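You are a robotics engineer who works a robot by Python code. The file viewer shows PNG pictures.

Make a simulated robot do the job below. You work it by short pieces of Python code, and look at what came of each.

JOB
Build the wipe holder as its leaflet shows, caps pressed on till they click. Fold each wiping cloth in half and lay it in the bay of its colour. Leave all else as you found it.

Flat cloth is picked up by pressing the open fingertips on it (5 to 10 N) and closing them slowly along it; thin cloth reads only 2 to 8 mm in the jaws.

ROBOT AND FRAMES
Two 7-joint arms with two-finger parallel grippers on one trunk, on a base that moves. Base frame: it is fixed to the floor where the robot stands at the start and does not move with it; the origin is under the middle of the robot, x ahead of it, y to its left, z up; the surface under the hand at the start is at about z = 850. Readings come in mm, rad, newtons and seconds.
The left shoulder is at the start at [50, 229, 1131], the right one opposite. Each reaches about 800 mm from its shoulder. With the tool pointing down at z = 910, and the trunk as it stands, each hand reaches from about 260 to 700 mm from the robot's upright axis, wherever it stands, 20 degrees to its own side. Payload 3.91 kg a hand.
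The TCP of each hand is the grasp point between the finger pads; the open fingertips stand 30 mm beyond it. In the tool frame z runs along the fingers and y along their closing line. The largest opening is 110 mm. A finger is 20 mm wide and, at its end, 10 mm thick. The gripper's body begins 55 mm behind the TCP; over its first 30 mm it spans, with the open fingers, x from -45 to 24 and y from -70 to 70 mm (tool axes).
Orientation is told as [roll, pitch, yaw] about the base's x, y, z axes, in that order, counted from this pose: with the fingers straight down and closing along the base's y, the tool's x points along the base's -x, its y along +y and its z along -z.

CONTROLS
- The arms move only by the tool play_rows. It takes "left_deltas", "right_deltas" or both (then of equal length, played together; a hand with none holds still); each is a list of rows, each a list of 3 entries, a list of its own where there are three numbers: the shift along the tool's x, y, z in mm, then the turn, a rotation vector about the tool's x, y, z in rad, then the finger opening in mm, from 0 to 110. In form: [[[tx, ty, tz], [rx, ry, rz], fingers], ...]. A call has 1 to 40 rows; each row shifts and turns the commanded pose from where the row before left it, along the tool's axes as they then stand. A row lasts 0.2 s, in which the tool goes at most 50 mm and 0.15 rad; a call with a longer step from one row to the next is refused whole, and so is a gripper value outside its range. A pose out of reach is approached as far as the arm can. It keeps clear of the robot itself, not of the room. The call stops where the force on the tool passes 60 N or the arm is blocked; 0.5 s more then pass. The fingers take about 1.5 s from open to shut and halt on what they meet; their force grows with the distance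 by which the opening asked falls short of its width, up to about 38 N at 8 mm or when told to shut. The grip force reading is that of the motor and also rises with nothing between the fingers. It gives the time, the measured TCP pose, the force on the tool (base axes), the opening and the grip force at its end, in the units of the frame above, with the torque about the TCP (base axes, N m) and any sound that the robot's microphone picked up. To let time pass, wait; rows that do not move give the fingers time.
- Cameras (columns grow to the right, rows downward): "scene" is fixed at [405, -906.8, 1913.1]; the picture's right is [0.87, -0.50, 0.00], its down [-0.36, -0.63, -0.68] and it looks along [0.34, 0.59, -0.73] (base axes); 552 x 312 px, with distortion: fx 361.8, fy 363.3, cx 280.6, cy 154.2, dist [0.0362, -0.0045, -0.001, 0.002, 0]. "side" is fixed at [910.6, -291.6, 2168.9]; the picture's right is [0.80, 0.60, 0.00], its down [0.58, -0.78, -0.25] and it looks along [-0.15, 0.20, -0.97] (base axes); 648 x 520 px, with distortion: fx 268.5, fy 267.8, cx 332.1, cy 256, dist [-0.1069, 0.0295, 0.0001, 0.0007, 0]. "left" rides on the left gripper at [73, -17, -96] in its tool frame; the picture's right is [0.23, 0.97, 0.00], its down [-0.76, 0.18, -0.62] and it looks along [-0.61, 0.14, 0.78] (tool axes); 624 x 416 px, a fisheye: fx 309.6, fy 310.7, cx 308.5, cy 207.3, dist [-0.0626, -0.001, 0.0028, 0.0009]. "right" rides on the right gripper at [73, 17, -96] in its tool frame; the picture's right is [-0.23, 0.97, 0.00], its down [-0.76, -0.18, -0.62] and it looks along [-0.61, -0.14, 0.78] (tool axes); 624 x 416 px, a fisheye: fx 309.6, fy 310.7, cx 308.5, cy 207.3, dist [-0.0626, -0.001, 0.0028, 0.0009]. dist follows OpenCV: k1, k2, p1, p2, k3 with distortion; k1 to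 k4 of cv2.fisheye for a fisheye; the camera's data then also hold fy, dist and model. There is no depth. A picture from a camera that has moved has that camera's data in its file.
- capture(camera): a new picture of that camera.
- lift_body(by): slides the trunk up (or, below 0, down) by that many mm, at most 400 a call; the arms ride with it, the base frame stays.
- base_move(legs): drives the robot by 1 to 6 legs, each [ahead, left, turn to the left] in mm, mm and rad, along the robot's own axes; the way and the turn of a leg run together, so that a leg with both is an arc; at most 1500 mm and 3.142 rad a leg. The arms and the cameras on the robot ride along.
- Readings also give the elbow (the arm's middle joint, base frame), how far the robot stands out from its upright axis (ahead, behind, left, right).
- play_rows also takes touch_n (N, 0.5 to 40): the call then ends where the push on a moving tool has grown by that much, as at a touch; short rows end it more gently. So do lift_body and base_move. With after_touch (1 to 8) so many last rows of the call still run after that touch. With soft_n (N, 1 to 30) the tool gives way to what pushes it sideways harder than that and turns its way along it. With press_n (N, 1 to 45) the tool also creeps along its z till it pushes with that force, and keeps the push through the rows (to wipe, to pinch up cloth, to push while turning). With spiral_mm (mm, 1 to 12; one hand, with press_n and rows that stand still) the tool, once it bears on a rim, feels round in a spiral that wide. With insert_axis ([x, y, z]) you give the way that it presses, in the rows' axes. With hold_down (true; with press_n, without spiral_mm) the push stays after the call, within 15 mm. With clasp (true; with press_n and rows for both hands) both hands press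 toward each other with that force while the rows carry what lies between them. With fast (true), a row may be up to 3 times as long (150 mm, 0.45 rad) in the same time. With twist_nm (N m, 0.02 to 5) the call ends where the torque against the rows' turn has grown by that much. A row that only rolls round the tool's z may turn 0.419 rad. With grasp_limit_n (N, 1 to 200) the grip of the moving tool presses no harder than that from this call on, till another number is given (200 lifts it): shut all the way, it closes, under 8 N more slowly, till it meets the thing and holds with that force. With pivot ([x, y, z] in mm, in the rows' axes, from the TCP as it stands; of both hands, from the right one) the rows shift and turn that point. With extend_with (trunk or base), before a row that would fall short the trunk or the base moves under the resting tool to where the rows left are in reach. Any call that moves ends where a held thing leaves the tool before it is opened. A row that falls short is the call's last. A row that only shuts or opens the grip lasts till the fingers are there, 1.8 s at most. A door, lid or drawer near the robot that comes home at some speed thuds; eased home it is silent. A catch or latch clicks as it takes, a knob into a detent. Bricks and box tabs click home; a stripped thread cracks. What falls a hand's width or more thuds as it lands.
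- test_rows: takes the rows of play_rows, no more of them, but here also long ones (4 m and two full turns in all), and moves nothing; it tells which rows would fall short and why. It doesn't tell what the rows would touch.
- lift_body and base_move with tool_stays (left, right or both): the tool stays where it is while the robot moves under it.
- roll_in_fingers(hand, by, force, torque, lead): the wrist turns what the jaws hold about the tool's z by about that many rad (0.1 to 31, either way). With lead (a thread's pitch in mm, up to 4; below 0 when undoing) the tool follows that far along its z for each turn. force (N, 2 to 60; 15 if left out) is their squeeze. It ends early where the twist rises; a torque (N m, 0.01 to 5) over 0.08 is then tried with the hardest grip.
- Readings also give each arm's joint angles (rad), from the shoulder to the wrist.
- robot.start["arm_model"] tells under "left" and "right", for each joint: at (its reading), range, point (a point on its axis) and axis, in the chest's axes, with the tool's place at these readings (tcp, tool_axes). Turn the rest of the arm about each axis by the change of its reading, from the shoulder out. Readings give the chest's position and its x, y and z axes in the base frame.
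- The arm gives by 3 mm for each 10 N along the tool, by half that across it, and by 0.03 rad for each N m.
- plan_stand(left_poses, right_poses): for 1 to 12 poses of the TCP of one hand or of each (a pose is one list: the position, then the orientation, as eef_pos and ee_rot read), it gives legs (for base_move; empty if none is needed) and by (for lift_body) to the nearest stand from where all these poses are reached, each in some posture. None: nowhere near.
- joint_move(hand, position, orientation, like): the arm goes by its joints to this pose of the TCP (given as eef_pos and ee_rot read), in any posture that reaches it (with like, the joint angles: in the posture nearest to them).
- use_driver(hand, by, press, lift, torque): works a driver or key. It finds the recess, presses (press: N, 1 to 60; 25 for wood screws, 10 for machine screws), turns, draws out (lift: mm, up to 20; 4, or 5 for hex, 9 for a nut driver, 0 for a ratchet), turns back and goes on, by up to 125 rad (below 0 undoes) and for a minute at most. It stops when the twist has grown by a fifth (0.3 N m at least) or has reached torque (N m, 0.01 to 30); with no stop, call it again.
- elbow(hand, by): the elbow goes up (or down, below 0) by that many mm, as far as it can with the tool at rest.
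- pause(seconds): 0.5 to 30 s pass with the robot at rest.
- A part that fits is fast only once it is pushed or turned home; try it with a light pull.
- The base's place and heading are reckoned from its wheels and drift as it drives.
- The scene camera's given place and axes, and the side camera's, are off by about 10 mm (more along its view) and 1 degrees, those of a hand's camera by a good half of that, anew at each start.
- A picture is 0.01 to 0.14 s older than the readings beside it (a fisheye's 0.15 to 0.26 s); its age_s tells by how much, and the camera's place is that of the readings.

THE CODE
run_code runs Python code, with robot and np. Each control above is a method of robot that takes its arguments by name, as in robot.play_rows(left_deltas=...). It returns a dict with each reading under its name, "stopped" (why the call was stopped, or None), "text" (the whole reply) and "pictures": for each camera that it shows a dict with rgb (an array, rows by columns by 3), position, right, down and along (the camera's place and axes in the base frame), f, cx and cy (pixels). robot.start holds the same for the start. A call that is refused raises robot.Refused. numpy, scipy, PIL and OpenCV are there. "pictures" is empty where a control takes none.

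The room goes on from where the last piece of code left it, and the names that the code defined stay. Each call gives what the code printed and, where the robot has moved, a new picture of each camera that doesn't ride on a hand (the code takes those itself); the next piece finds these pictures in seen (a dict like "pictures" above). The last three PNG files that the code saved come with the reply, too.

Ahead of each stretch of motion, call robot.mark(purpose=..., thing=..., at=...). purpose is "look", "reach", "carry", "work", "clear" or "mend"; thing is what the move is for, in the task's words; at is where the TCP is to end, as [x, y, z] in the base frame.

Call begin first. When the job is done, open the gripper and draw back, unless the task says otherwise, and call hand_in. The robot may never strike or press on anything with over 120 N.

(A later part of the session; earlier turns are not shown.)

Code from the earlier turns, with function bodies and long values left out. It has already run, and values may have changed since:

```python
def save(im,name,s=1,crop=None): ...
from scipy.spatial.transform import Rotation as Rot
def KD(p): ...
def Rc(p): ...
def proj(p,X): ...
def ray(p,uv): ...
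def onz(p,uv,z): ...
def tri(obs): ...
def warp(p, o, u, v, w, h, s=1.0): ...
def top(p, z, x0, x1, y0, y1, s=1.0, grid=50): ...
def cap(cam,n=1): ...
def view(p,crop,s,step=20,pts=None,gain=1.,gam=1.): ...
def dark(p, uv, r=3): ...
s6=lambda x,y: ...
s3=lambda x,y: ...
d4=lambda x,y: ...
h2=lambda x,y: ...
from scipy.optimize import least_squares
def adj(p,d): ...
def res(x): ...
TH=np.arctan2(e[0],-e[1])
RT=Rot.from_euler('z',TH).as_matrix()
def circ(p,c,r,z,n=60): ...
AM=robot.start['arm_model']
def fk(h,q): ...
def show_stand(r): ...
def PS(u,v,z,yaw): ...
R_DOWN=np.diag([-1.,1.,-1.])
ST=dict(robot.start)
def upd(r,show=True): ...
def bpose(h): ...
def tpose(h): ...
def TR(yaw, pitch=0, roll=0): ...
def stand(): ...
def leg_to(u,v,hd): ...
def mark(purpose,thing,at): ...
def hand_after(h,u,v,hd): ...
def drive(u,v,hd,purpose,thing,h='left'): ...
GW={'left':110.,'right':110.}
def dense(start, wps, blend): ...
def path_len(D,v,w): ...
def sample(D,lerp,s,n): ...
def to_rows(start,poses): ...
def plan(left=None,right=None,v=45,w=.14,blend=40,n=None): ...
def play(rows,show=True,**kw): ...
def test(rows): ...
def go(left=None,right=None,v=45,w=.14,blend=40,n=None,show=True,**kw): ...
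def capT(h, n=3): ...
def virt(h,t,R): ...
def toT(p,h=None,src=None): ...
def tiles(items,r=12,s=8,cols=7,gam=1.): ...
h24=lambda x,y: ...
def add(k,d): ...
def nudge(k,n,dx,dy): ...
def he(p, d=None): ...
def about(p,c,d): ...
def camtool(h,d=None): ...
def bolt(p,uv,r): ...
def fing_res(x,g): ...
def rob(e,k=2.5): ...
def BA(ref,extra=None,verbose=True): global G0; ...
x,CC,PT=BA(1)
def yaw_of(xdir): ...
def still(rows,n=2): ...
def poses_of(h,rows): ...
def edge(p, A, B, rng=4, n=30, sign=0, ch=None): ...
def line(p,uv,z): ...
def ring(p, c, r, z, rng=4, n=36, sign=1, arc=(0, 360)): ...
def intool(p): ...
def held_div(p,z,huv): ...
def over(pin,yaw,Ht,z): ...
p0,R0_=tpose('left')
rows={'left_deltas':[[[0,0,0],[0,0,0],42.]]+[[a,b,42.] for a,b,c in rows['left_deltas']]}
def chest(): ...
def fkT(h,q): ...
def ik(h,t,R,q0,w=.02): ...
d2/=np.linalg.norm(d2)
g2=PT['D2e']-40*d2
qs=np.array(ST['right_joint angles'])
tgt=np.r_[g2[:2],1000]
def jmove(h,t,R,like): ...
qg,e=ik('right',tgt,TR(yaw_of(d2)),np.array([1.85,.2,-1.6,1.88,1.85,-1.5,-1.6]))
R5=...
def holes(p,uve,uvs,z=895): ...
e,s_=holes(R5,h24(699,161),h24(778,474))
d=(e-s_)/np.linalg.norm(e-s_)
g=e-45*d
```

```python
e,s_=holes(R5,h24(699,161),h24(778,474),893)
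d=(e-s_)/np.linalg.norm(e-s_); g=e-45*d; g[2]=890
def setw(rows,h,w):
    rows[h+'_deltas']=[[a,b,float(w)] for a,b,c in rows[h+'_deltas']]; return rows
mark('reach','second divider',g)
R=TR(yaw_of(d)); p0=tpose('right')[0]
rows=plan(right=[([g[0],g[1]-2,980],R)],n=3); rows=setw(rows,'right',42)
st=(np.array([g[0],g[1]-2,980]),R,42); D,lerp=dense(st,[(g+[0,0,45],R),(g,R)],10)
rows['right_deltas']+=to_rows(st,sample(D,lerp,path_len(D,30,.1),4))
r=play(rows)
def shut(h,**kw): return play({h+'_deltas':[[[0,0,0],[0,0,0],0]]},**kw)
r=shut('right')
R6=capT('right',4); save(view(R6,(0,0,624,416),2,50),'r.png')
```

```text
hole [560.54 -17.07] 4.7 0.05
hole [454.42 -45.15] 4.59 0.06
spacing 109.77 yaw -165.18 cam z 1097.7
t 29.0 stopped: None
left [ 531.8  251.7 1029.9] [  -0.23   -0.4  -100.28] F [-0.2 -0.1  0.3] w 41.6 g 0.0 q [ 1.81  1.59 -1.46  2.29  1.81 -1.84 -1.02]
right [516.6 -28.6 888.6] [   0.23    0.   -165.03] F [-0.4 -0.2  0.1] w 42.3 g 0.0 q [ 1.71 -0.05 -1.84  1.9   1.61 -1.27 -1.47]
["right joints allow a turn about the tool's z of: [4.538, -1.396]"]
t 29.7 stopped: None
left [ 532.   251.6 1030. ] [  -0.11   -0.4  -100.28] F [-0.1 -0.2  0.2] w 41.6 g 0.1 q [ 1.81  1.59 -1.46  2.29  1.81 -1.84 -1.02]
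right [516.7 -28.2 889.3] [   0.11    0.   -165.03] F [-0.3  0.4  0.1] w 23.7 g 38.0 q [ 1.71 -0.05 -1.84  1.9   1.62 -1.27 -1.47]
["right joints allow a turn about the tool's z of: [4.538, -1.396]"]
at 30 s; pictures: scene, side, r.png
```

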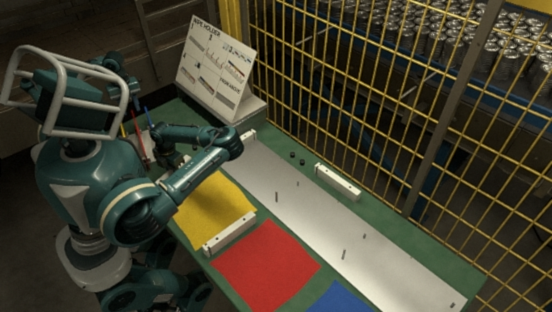

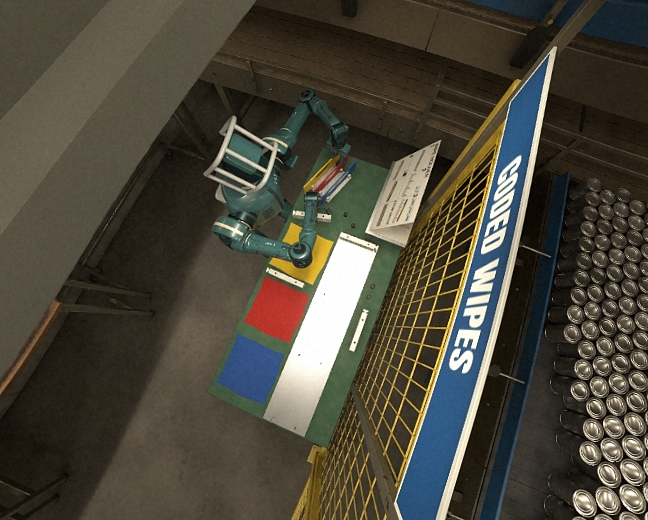

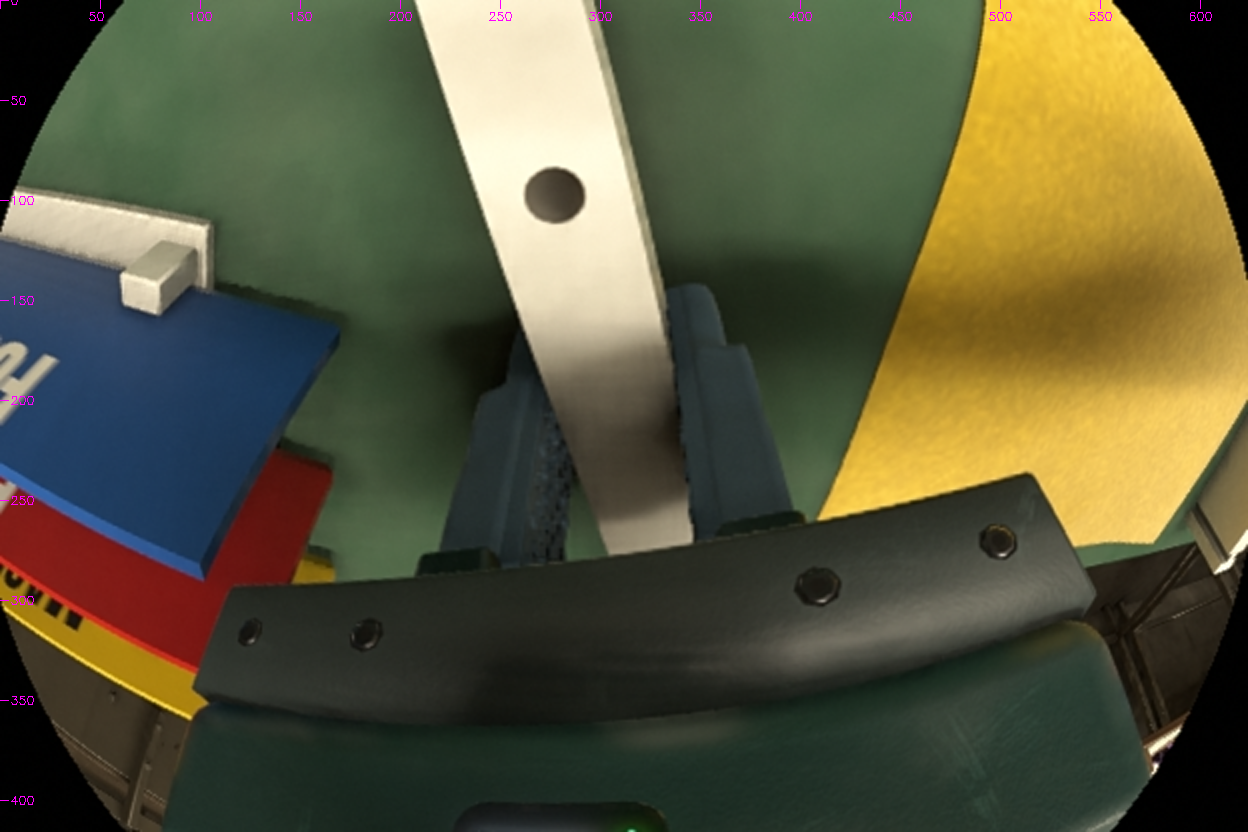

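```python
p0,R0_=tpose('right')
rows=plan(right=[(p0+[8,-4,60],None),([590,-130,975],TR(145)),([660,-280,975],TR(70)),([735,-408,975],TR(0))],blend=35,w=.145)
for p,R in poses_of('right',rows)[::2]: print(p.round(),(p+R@[-116,0,41]).round())
test(rows)
mark('carry','second divider',[768,-387,896])
r=play(still(rows))
R7=capT('right',4); save(view(R7,(0,0,624,416),2.4,50),'r.png')
```

```text
[520. -30. 911.] [408. -60. 870.]
[540. -55. 955.] [424. -62. 914.]
[562. -87. 964.] [449. -61. 923.]
[ 583. -119.  972.] [482. -62. 931.]
[ 600. -151.  975.] [519. -68. 934.]
[ 615. -184.  975.] [561. -82. 934.]
[ 630. -217.  975.] [ 607. -103.  934.]
[ 646. -249.  975.] [ 655. -133.  934.]
[ 661. -281.  975.] [ 702. -173.  934.]
[ 678. -311.  975.] [ 748. -219.  934.]
[ 696. -341.  975.] [ 789. -272.  934.]
[ 713. -371.  975.] [ 822. -330.  934.]
[ 731. -401.  975.] [ 846. -392.  934.]
test 26 rows: every row is in reach
t 35.4 stopped: None
left [ 532.3  251.7 1030.1] [  -0.11   -0.4  -100.28] F [-0.  -0.2 -0.1] w 41.6 g 0.0 q [ 1.81  1.59 -1.45  2.29  1.82 -1.84 -1.02]
right [ 733.8 -408.9  974.3] [-0.23  0.23 -0.19] F [-0.2  0.4 -1.8] w 23.7 g 38.5 q [ 2.02  0.9  -2.09  1.63  1.84 -1.4   0.64]
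["right joints allow a turn about the tool's z of: [2.443, -3.665]"]
at 35 s; pictures: scene, side, r.png
```

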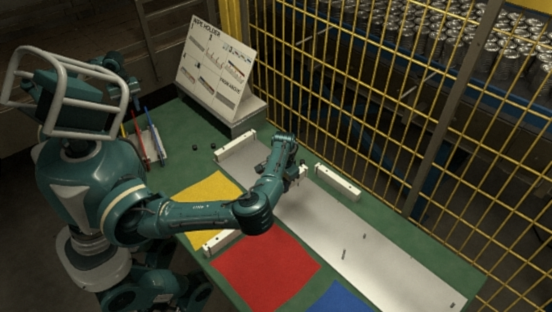

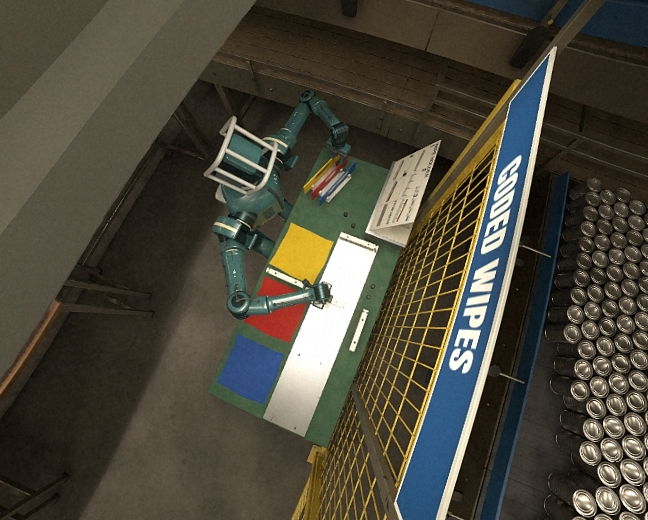

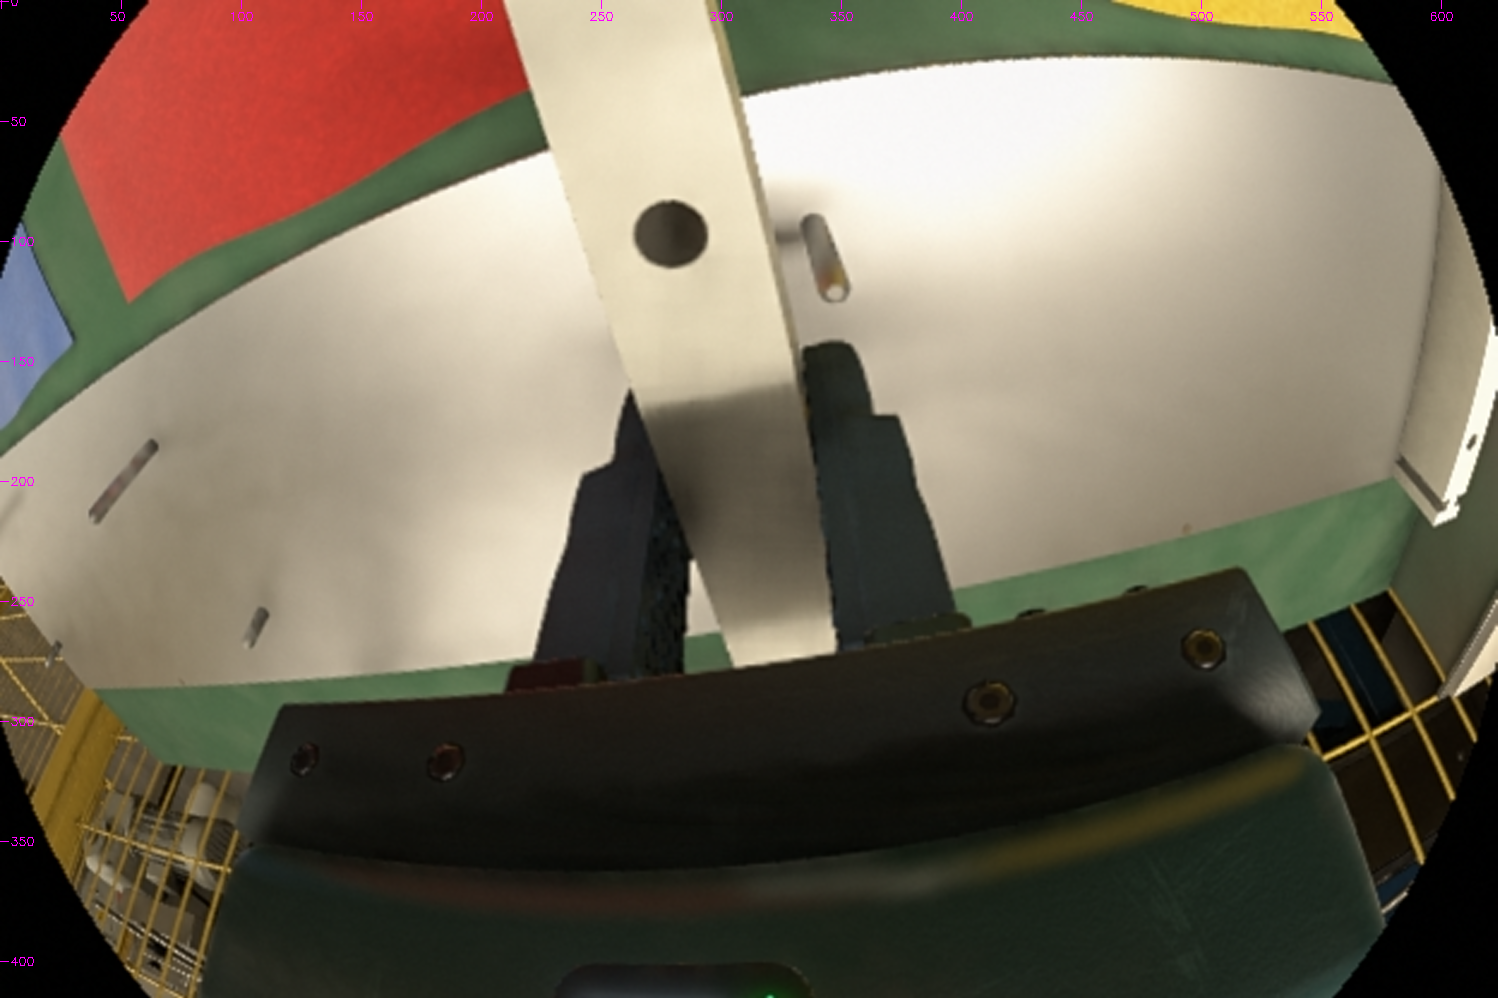

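```python
H=held_div(R7,-3.7,h24(671,233))
def plate_edges(p,z,spans):
    q=he(p); out=[]
    for u,v0,v1 in spans:
        c,d,s,n=line(q,edge(q,[u,v0,z],[u,v1,z],9),z); a=np.degrees(np.arctan2(d[1],d[0]))-90; print('edge',c.round(1),round(a,2),round(s,2),n); out.append((c,a))
    return out
for z in(852,856): E=plate_edges(R7,z,[(679,-380,-150),(679,-650,-470),(886,-325,-110),(886,-750,-480)])
save(view(R7,(315,80,375,135),14,5),'a.png')
```

```text
hole [46.91 -0.04] 4.78 0.03 [(array([ 21.97, -11.78]), -0.26, np.float64(0.06), np.int64(34)), (array([20.02, 11.63]), 1.25, np.float64(0.31), np.int64(39))]
edge [ 683.9 -267.4] 0.55 0.09 28
edge [ 686.4 -557.3] 0.65 0.07 29
edge [ 893.5 -214.3] 1.09 0.17 30
edge [ 900.  -640.3] 2.02 1.13 24
edge [ 683.4 -265.9] 0.53 0.08 30
edge [ 686.  -556.5] 0.56 0.04 25
edge [ 889.2 -215.3] 1.1 0.16 29
edge [ 897.  -638.3] 0.67 0.46 24
at 35 s; pictures: a.png
```

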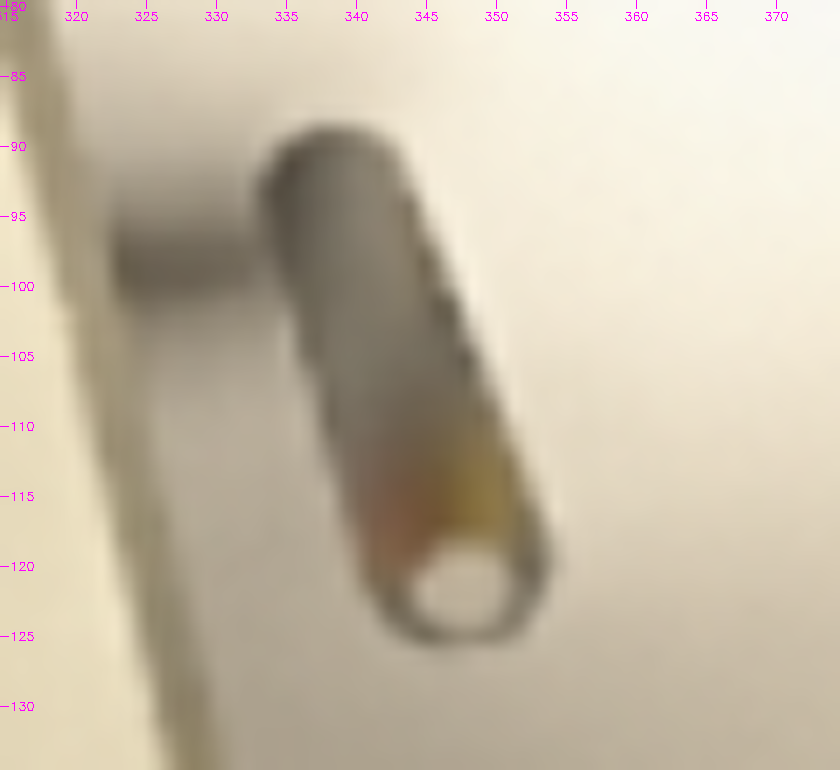

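```python
def pin_at(p,uvb,uvt,zb):
    q=he(p); b=onz(q,[uvb],zb)[0]; t=onz(q,[uvt],zb+56)[0]; print('pin base',b.round(2),'top',t.round(2)); return (.3*b+.7*t)[:2]
pin=pin_at(R7,(338.3,93.5),(347.5,121.8),852.5)
def set_div(h,pin,yaw,H,zb,name):
    Hb=np.array([H[0],H[1],H[2]+45]); zs=zb+Hb[2]
    t,R=over(pin,yaw,Hb,zs+56+8)
    mark('carry',name,[t[0],t[1],zs])
    r=play(still(plan(**{h:[(t+[-6,0,9],R),(t,R)]},v=20,blend=10),1),show=False)
    p,Q=tpose(h); print('err',(p+Q@Hb-t-R@Hb).round(2),np.degrees(Rot.from_matrix(Q@R.T).as_rotvec()).round(2),'seat at',zs)
    t2=t.copy(); t2[2]=zs-4
    return play(plan(**{h:[(t-[0,0,5],R),(t2,R)]},v=5,blend=0),touch_n=6)
r=set_div('right',pin,.65,H,852.5,'second divider')
R8=capT('right',3); save(view(R8,(0,0,624,416),2,50),'r.png')
```

```text
pin base [ 729.56 -387.44  852.5 ] top [ 729.74 -386.81  908.5 ]
err [0.57 0.63 0.59] [-0.    0.11 -0.15] seat at 893.8
t 40.1 stopped: stopped in row 15 (right hand): the force on the tool changed by as much as was asked; the commanded pose now lies on the row's line, as far along as the tool got
left [ 531.8  251.7 1030.2] [  -0.11   -0.4  -100.28] F [ 0.2 -0.1 -0.2] w 41.6 g 0.1 q [ 1.81  1.59 -1.45  2.29  1.81 -1.84 -1.02]
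right [ 775.8 -385.7  898.5] [-0.11 -0.06  0.39] F [-3.   2.5 -0.4] w 23.7 g 38.4 q [ 1.82  0.73 -2.1   1.43  1.81 -1.24  0.6 ]
["right joints allow a turn about the tool's z of: [2.443, -3.491]", "stopped in row 15 (right hand): the force on the tool changed by as much as was asked; the commanded pose now lies on the row's line, as far along as the tool got"]
at 40 s; pictures: scene, side, r.png
```

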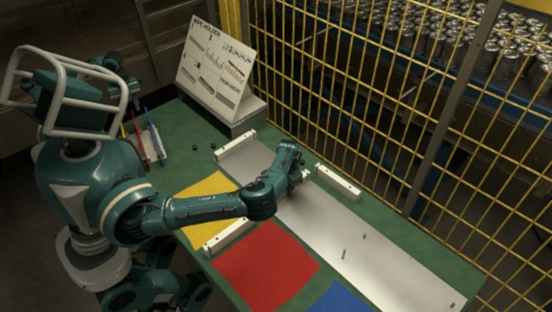

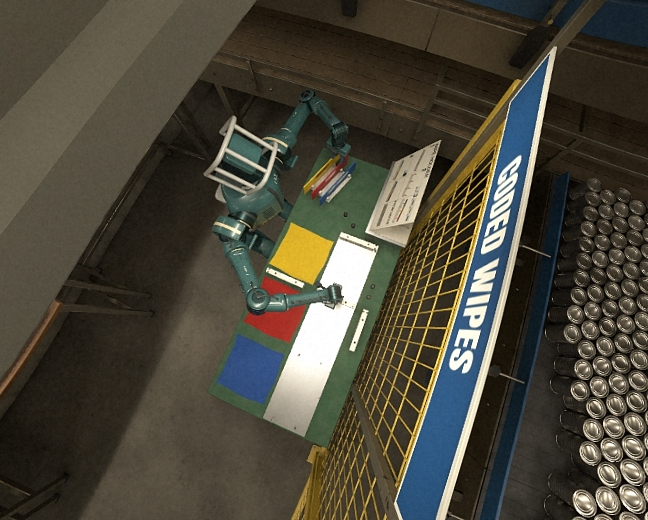

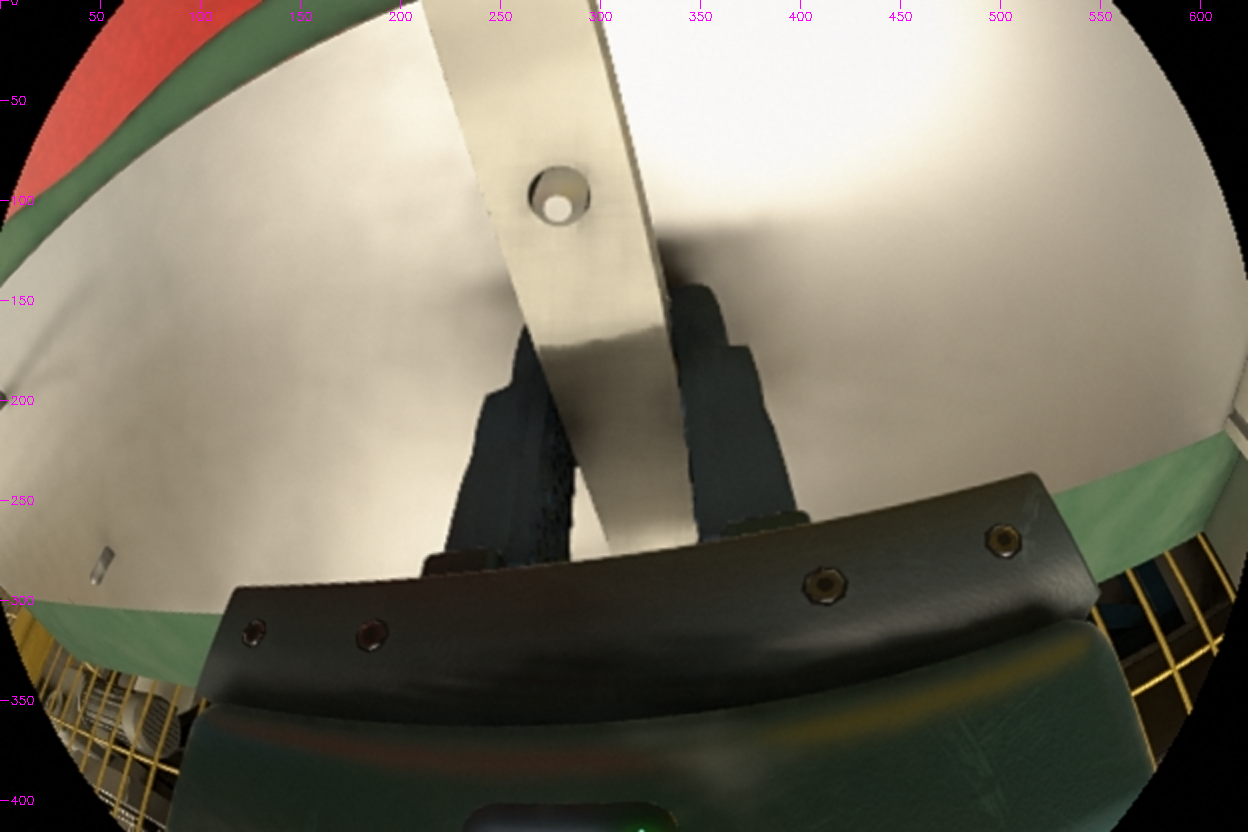

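```python
p0,R=tpose('right')
r=play(plan(right=[(p0+[-.6,.5,-8],None)],v=2,blend=0,n=4),touch_n=12)
R9=capT('right',3); save(view(R9,(180,0,440,200),4,50),'r.png')
```

```text
t 41.6 stopped: None
left [ 531.3  251.8 1030.2] [  -0.11   -0.4  -100.28] F [ 0.3 -0.1  0. ] w 41.6 g 0.0 q [ 1.81  1.59 -1.46  2.29  1.81 -1.84 -1.02]
right [ 775.7 -385.7  896.6] [-0.23 -0.92  0.5 ] F [-5.4 -0.4  8.9] w 23.7 g 37.6 q [ 1.81  0.74 -2.1   1.44  1.8  -1.23  0.61]
["right joints allow a turn about the tool's z of: [2.443, -3.491]"]
at 42 s; pictures: scene, side, r.png
```

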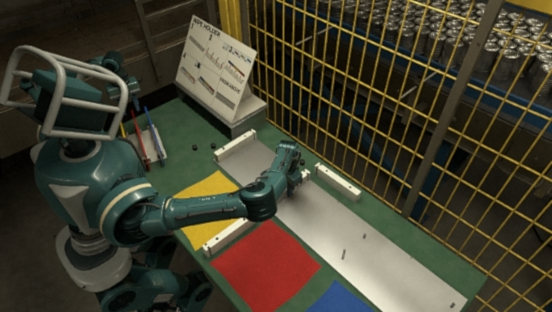

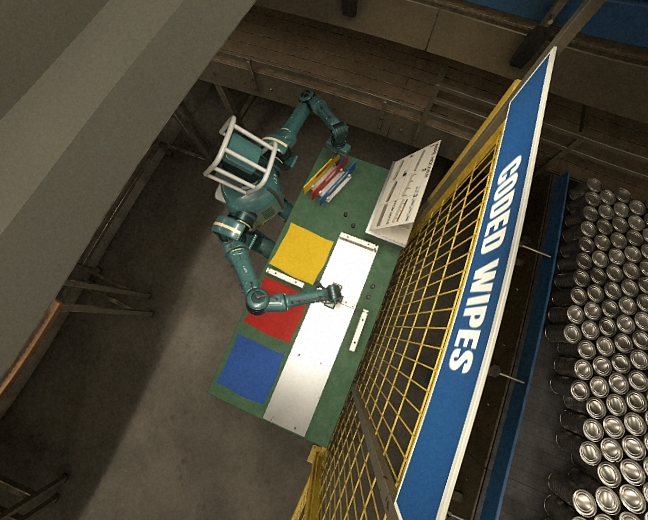

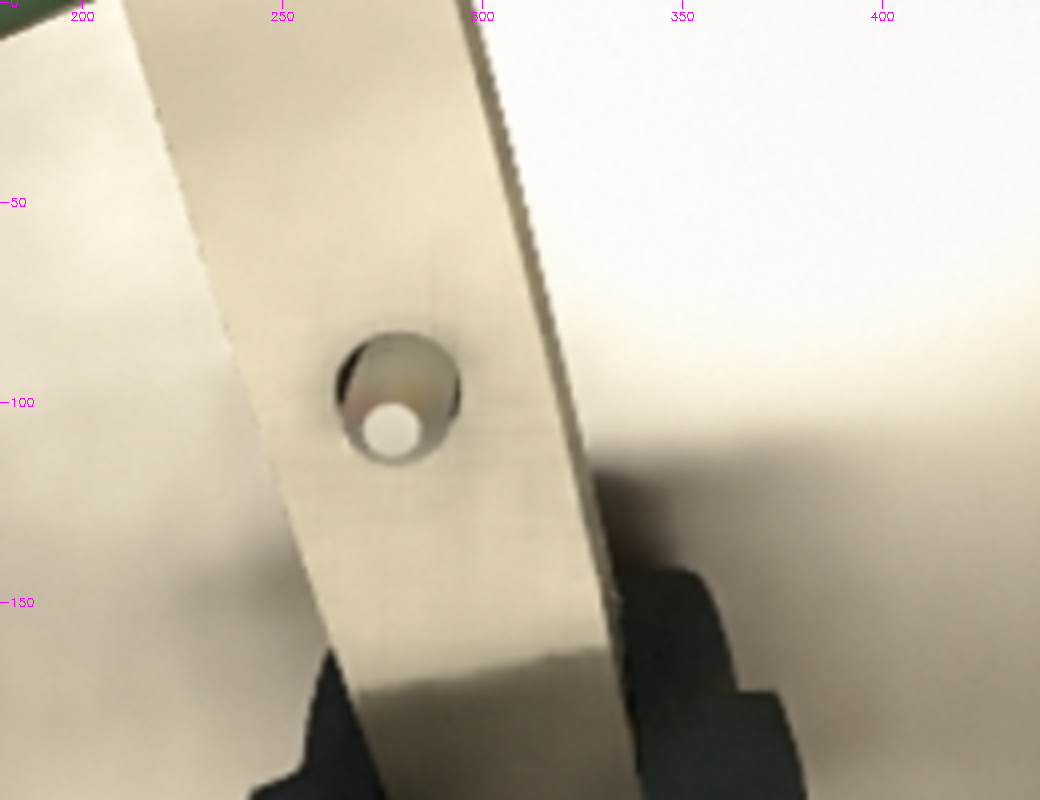

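```python
def leave(h,w,wps,**kw):
    GW[h]=w; rows=plan(**{h:wps},**kw); rows[h+'_deltas']=[[[0,0,0],[0,0,0],float(w)]]+rows[h+'_deltas']; return rows
p0,R=tpose('right')
mark('clear','second divider',p0+[0,0,60])
rows=leave('right',44,[(p0+[0,0,62],None),([660,-392,975],TR(75)),([535,-386,985],TR(179))],blend=30,w=.145)
test(rows)
def split(rows,i): return {k:v[:i] for k,v in rows.items()},{k:v[i:] for k,v in rows.items()}
mark('reach','third divider',[535,-386,985])
r=play(still(rows))
R10=capT('right',3); save(view(R10,(0,0,624,416),2.4,50),'r.png')
```

```text
Traceback (most recent call last):
  File "code35", line 6, in <module>
    rows=leave('right',44,[(p0+[0,0,62],None),([660,-392,975],TR(75)),([535,-386,985],TR(179))],blend=30,w=.145)
TypeError: leave() got multiple values for argument 'w'
at 42 s; pictures: none, as the robot has not moved
```

```python
def split(rows,i): return {k:v[:i] for k,v in rows.items()},{k:v[i:] for k,v in rows.items()}
def leave(h,op,wps,**kw):
    g=GW[h]; GW[h]=op; rows=plan(**{h:wps},**kw); GW[h]=g
    rows[h+'_deltas']=[[[0,0,0],[0,0,0],float(op)]]+rows[h+'_deltas']; return rows
p0,R=tpose('right')
rows=leave('right',44,[(p0+[0,0,62],None),([660,-392,975],TR(75)),([535,-386,985],TR(179))],blend=30,w=.145)
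test(rows)
a,b=split(rows,1)
mark('clear','second divider',p0); play(a,show=False)
mark('reach','third divider',[535,-386,985])
r=play(still(b))
R10=capT('right',3); save(view(R10,(0,0,624,416),2.4,50),'r.png')
```

```text
test 25 rows: every row is in reach
t 48.5 stopped: None
left [ 532.2  251.4 1030.1] [  -0.23   -0.4  -100.28] F [ 0.2 -0.1 -0.1] w 41.6 g 0.0 q [ 1.81  1.59 -1.46  2.29  1.81 -1.83 -1.02]
right [ 536.5 -387.5  982.6] [ -0.52  -0.8  179.1 ] F [ 0.2 -0.1  0. ] w 43.7 g 0.1 q [ 2.02  1.36 -1.88  2.42  1.75 -1.59 -2.08]
["right joints allow a turn about the tool's z of: [5.061, -0.873]"]
at 49 s; pictures: scene, side, r.png
```

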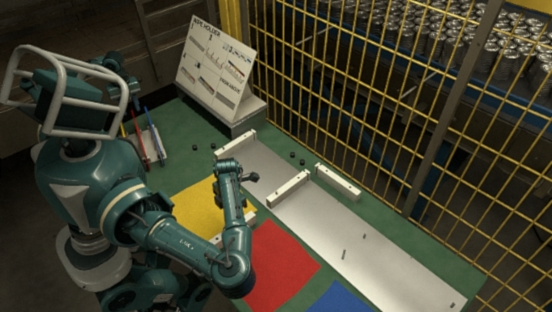

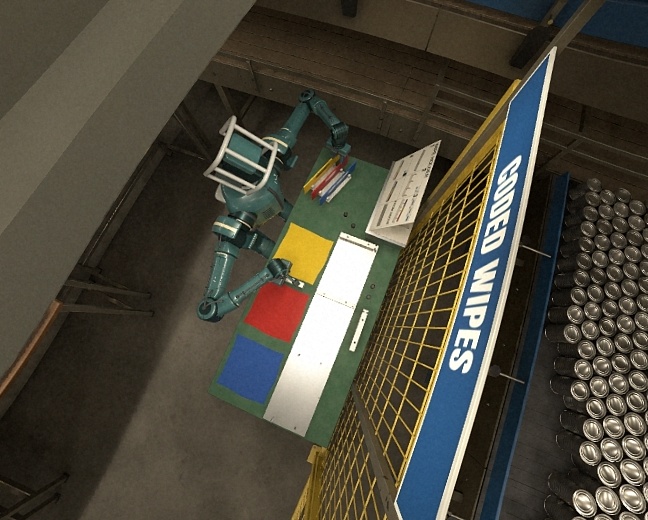

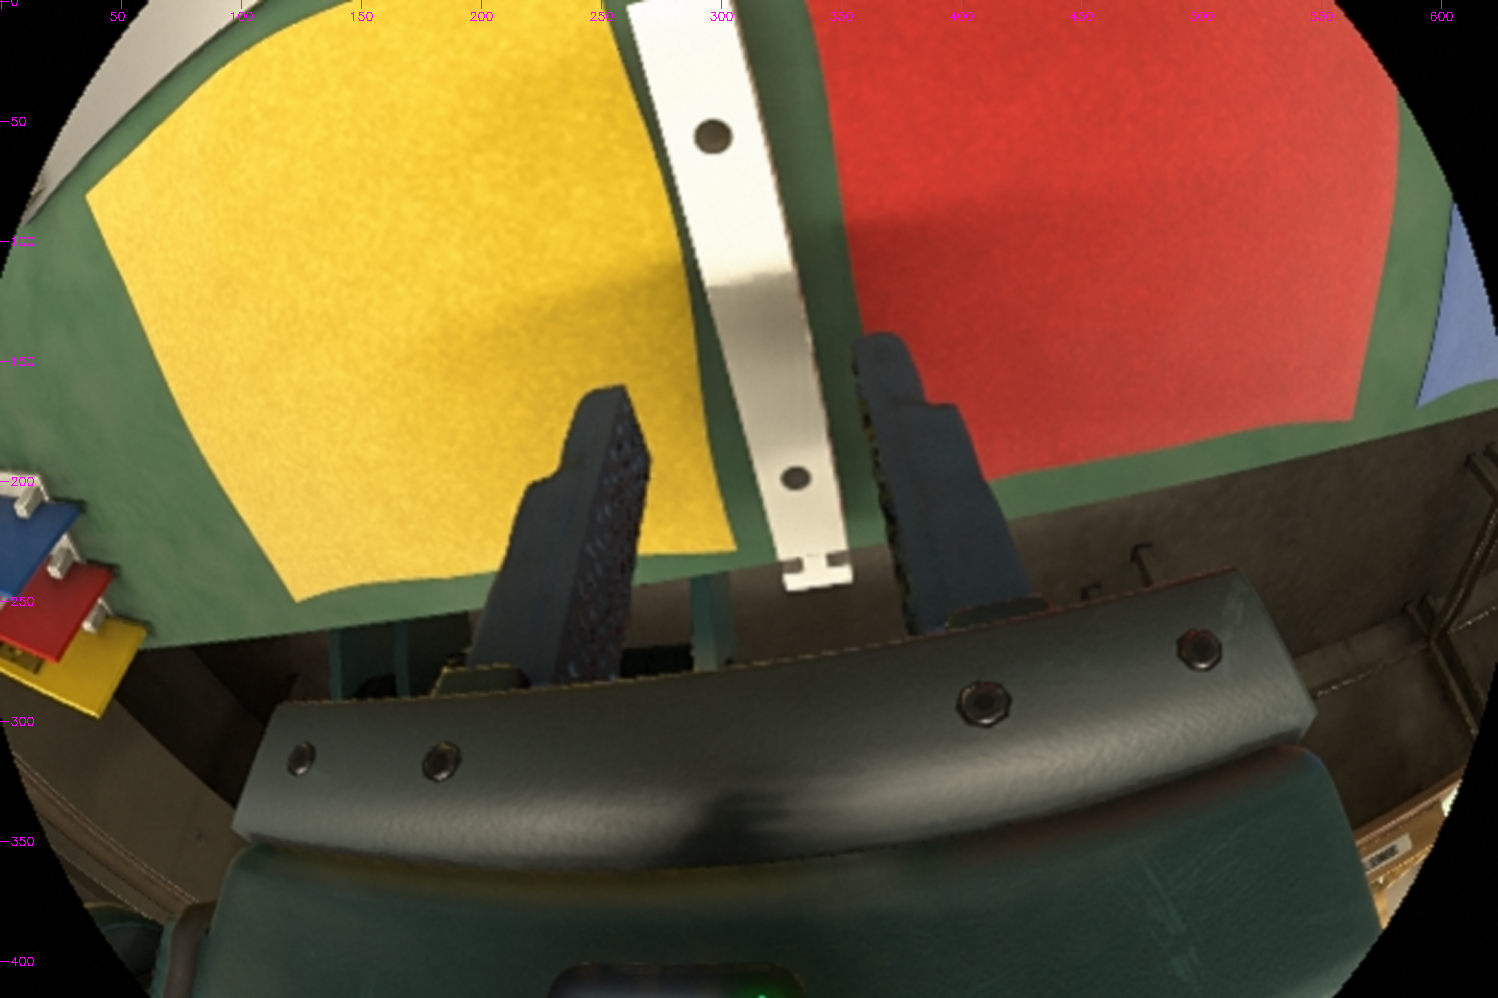

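```python
e,s_=holes(R10,h24(713,136),h24(795,477),895)
L_=np.linalg.norm(e-s_); zc=he(R10)['position'][2]; zt=zc-(zc-895)*109.5/L_; print(zt)
e,s_=holes(R10,h24(713,136),h24(795,477),zt)
d=(e-s_)/np.linalg.norm(e-s_); g=e-47*d; g[2]=max(zt-3,890); print(g)
mark('reach','third divider',g)
R=TR(yaw_of(d))
r=go(right=[(g+[0,0,45],R),(g,R)],v=30,blend=10,show=False)
r=shut('right')
R11=capT('right',3); save(view(R11,(0,0,624,416),2,50),'r.png')
H=held_div(R11,g[2]-zt,(278,92))
```

```text
hole [ 579.88 -388.63] 4.64 0.01
hole [ 471.75 -386.63] 4.56 0.07
spacing 108.15 yaw 178.94 cam z 1078.2
892.7196325681409
hole [ 579.49 -388.43] 4.7 0.01
hole [ 470.01 -386.41] 4.62 0.02
spacing 109.51 yaw 178.94 cam z 1078.2
[ 532.50079266 -387.56355178  890.        ]
t 50.7 stopped: None
left [ 532.1  251.4 1030.1] [  -0.23   -0.4  -100.28] F [ 0.1 -0.2  0. ] w 41.6 g 0.1 q [ 1.81  1.59 -1.45  2.28  1.82 -1.85 -1.02]
right [ 531.8 -388.5  890.5] [  0.23  -0.11 179.1 ] F [ 0.1 -0.2  0. ] w 23.7 g 38.4 q [ 1.92  1.34 -2.15  2.44  1.44 -1.36 -2.04]
["right joints allow a turn about the tool's z of: [5.061, -0.873]"]
hole [46.23 -0.65] 4.75 0.03 [(array([ 22.52, -12.41]), -0.27, np.float64(0.04), np.int64(35)), (array([21.39, 10.95]), 0.85, np.float64(0.25), np.int64(36))]
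at 51 s; pictures: scene, side, r.png
```

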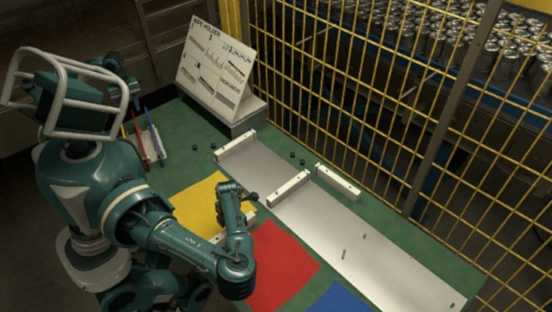

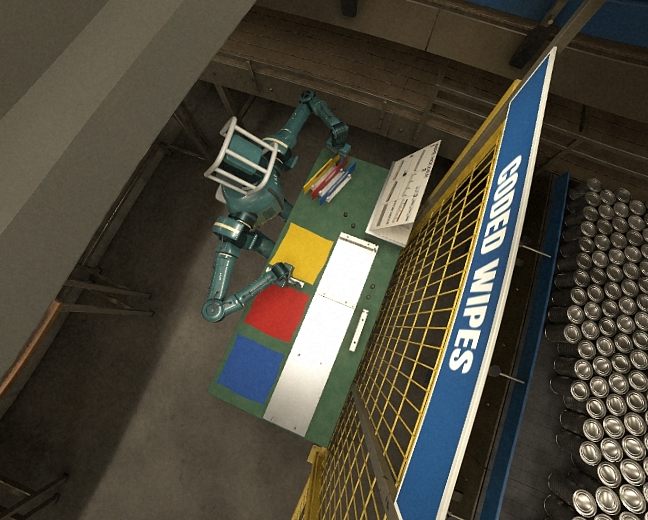

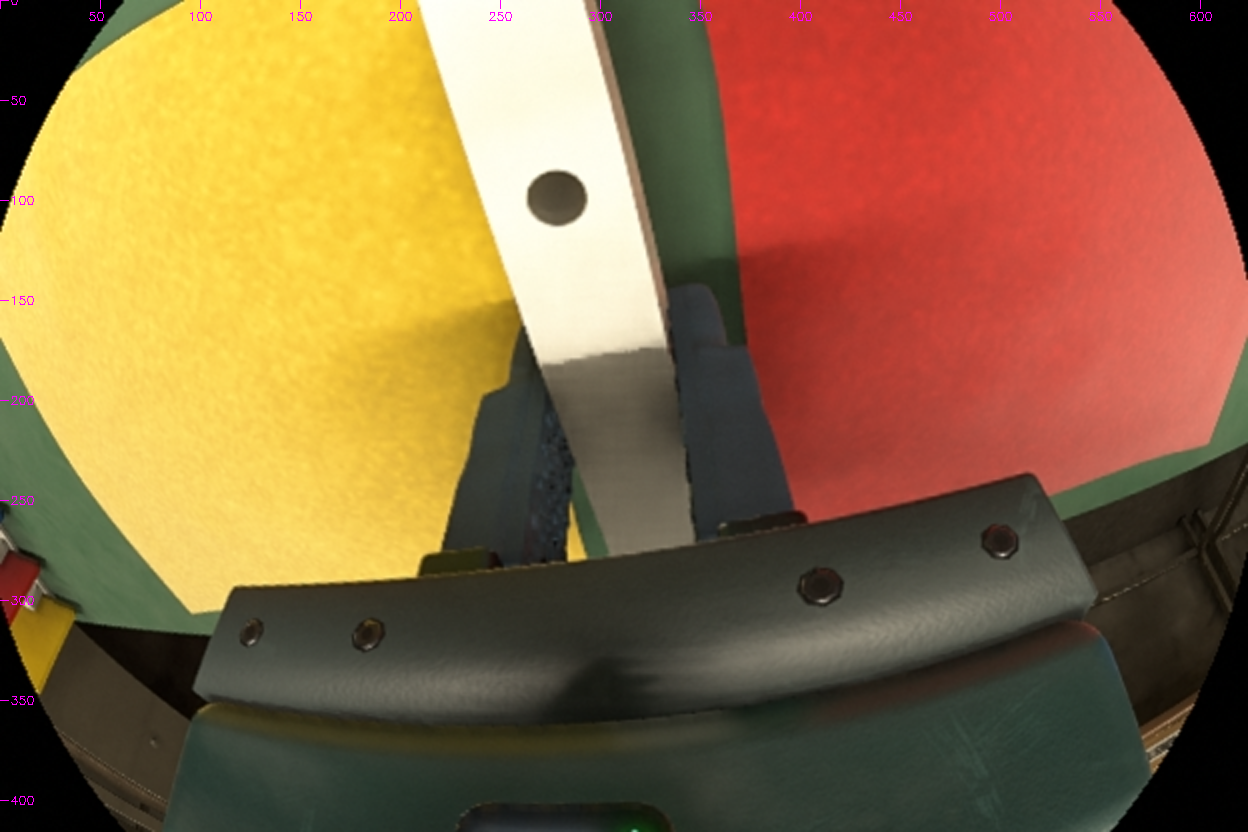

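```python
def show_stand(r):
    if r.get('legs') is None: print(None); return
    x,y,t=ST['robot x, y, heading']
    for a,l,w in r['legs']:
        x+=a*np.cos(t)-l*np.sin(t); y+=a*np.sin(t)+l*np.cos(t); t+=w
    print(r['legs'],r['by'],(np.array([x,y,0])@RT).round(),np.degrees(t-TH).round())
base=[PS(941,-490,890,90),PS(941,-490,980,90),PS(777,-691,897,0),PS(777,-996,897,0),PS(777,-996,975,0)]
show_stand(robot.plan_stand(right_poses=base))
for lp in (PS(600,-200,1000,0),PS(700,-200,1000,0),PS(740,-250,1000,0),PS(770,-250,1000,0)):
    show_stand(robot.plan_stand(right_poses=base,left_poses=[lp]))
for u in(900,920,960,980):
    show_stand(robot.plan_stand(right_poses=[PS(u,-620,890,90)],left_poses=[PS(740,-200,1000,0)]))
Sx=capT('scene',4); save(view(Sx,(20,130,260,312),6,20,gam=.55),'a.png')
```

```text
[[-75.0, -450.0, 0.0], [0.0, 0.0, 1.047]] 0.0 [ 171. -556.    0.] 60.0
None
None
None
None
None
None
None
None
at 51 s; pictures: scene, side, a.png
```

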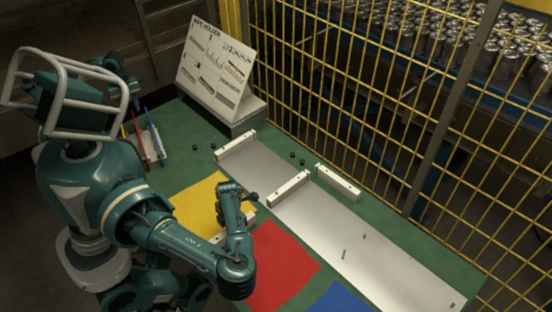

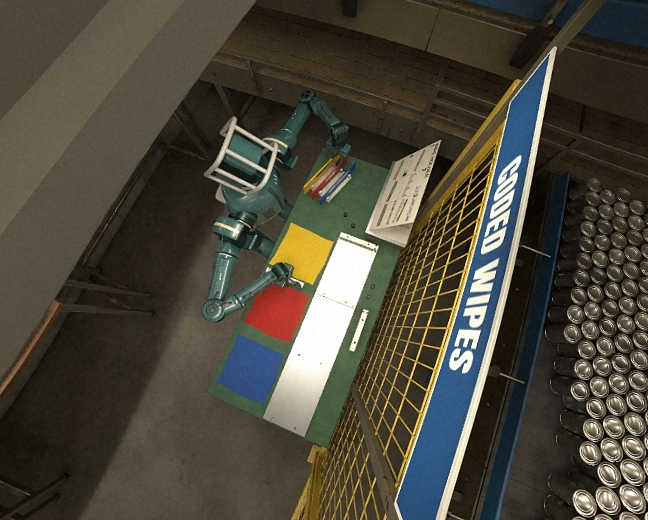

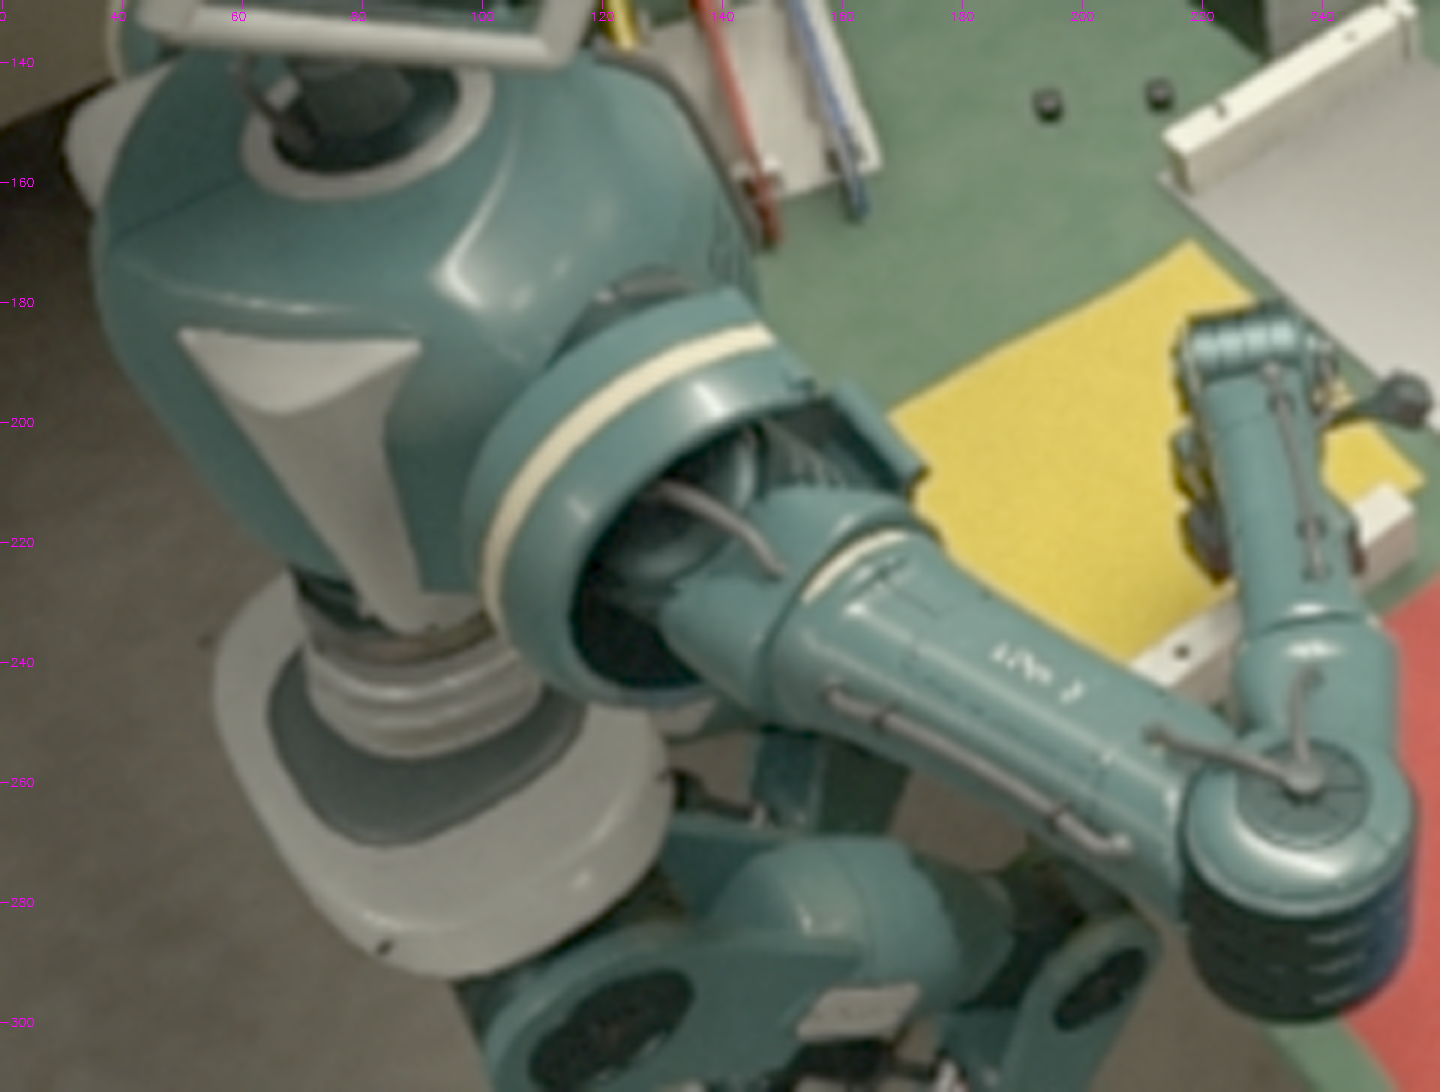

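```python
f6=lambda x,y:((x+.5)/6-.5+20,(y+.5)/6-.5+130)
out=[f6(*a) for a in[(280,580),(225,640),(213,700),(240,780),(300,890),(370,955),(450,975),(540,945),(620,880),(665,800),(660,740),(630,705)]]
for z in(760,800,840):
    X=onz(CC['S'],out,z)[:,:2]-[244,-110]; print(z,X.round().tolist(),[round(float((X@[np.cos(a),-np.sin(a)]).max())) for a in np.radians([0,15,30,45,60])])
print(ST['stands out'],ST['trunk travel left (down, up)'])
```

```text
760 [[-108.0, 224.0], [-147.0, 204.0], [-167.0, 168.0], [-175.0, 106.0], [-175.0, 17.0], [-163.0, -45.0], [-136.0, -85.0], [-95.0, -103.0], [-47.0, -98.0], [-7.0, -71.0], [9.0, -34.0], [6.0, -1.0]] [9, 17, 29, 45, 61]
800 [[-106.0, 187.0], [-144.0, 167.0], [-163.0, 132.0], [-170.0, 72.0], [-171.0, -14.0], [-159.0, -74.0], [-133.0, -112.0], [-93.0, -129.0], [-47.0, -124.0], [-8.0, -98.0], [7.0, -63.0], [5.0, -31.0]] [7, 23, 42, 63, 84]
840 [[-104.0, 149.0], [-140.0, 130.0], [-159.0, 97.0], [-166.0, 39.0], [-166.0, -44.0], [-154.0, -102.0], [-130.0, -139.0], [-91.0, -155.0], [-47.0, -151.0], [-10.0, -125.0], [5.0, -91.0], [3.0, -61.0]] [5, 28, 54, 82, 107]
[380.0, 300.0, 600.0, 590.0] [-351.0, 152.0]
at 51 s; pictures: none, as the robot has not moved
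```

```python
p0,R=tpose('right')
mark('carry','third divider',[777,-691,897])
r=go(right=[(p0+[4,0,50],None),(p0+[35,0,88],TR(165))],blend=25,show=False)
r=drive(218,-455,35,'carry','third divider','right')
```

```text
t 59.1 stopped: stopped in leg 1: the robot was blocked (the scanner: something stands in the base's way); the commanded pose is now the measured one
left [ 265.8   35.6 1030.2] [ -0.17  -0.4  -68.6 ] F [ 0.2 -0.5  0.4] w 41.6 g 0.1 q [ 1.81  1.59 -1.45  2.28  1.82 -1.85 -1.02]
right [ 631.6 -490.6  978.5] [  -0.11    0.11 -163.42] F [ 0.1 -0.1 -2. ] w 23.7 g 37.6 q [ 2.07  1.28 -1.96  2.32  1.74 -1.55 -1.88]
['stops so far: 1', "stopped in leg 1: the robot was blocked (the scanner: something stands in the base's way); the commanded pose is now the measured one"]
(array([ 208.8, -424.1, 1127.8]), 31.7) [304.0, -364.0, 0.795]
at 59 s; pictures: scene, side
```

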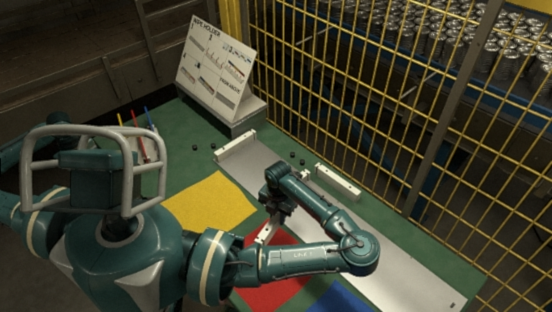

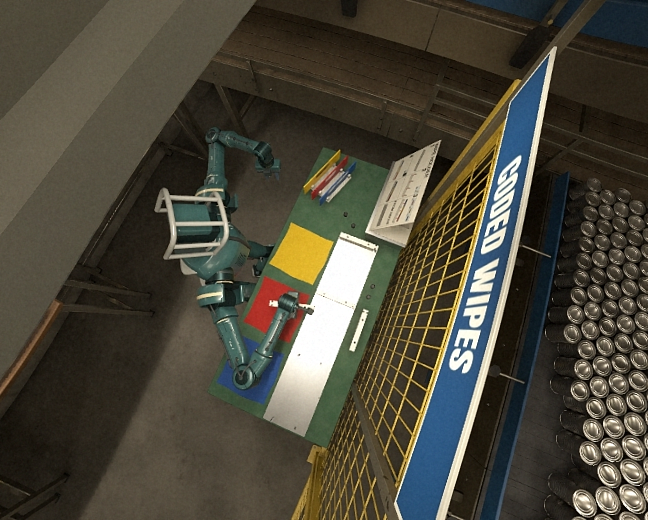

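```python
mark('carry','third divider',[777,-691,897])
rows=plan(right=[([680,-600,976],TR(100)),([735,-713,975],TR(0.4))],blend=35,w=.145)
test(rows)
r=play(still(rows))
R12=capT('right',4); save(view(R12,(0,0,624,416),2.4,50),'r.png')
```

```text
test 25 rows: every row is in reach
t 64.6 stopped: None
left [ 265.8   35.6 1030.2] [ -0.17  -0.4  -68.6 ] F [ 0.2 -0.   0.2] w 41.6 g 0.1 q [ 1.78  1.59 -1.41  2.28  1.82 -1.85 -1.02]
right [ 735.1 -712.5  975.1] [0.   0.11 0.73] F [-0.  -0.2 -2.1] w 23.7 g 38.2 q [ 2.1   1.82 -1.88  1.91  1.52 -1.82  0.65]
["right joints allow a turn about the tool's z of: [2.269, -3.665]", 'stops so far: 1']
at 65 s; pictures: scene, side, r.png
```

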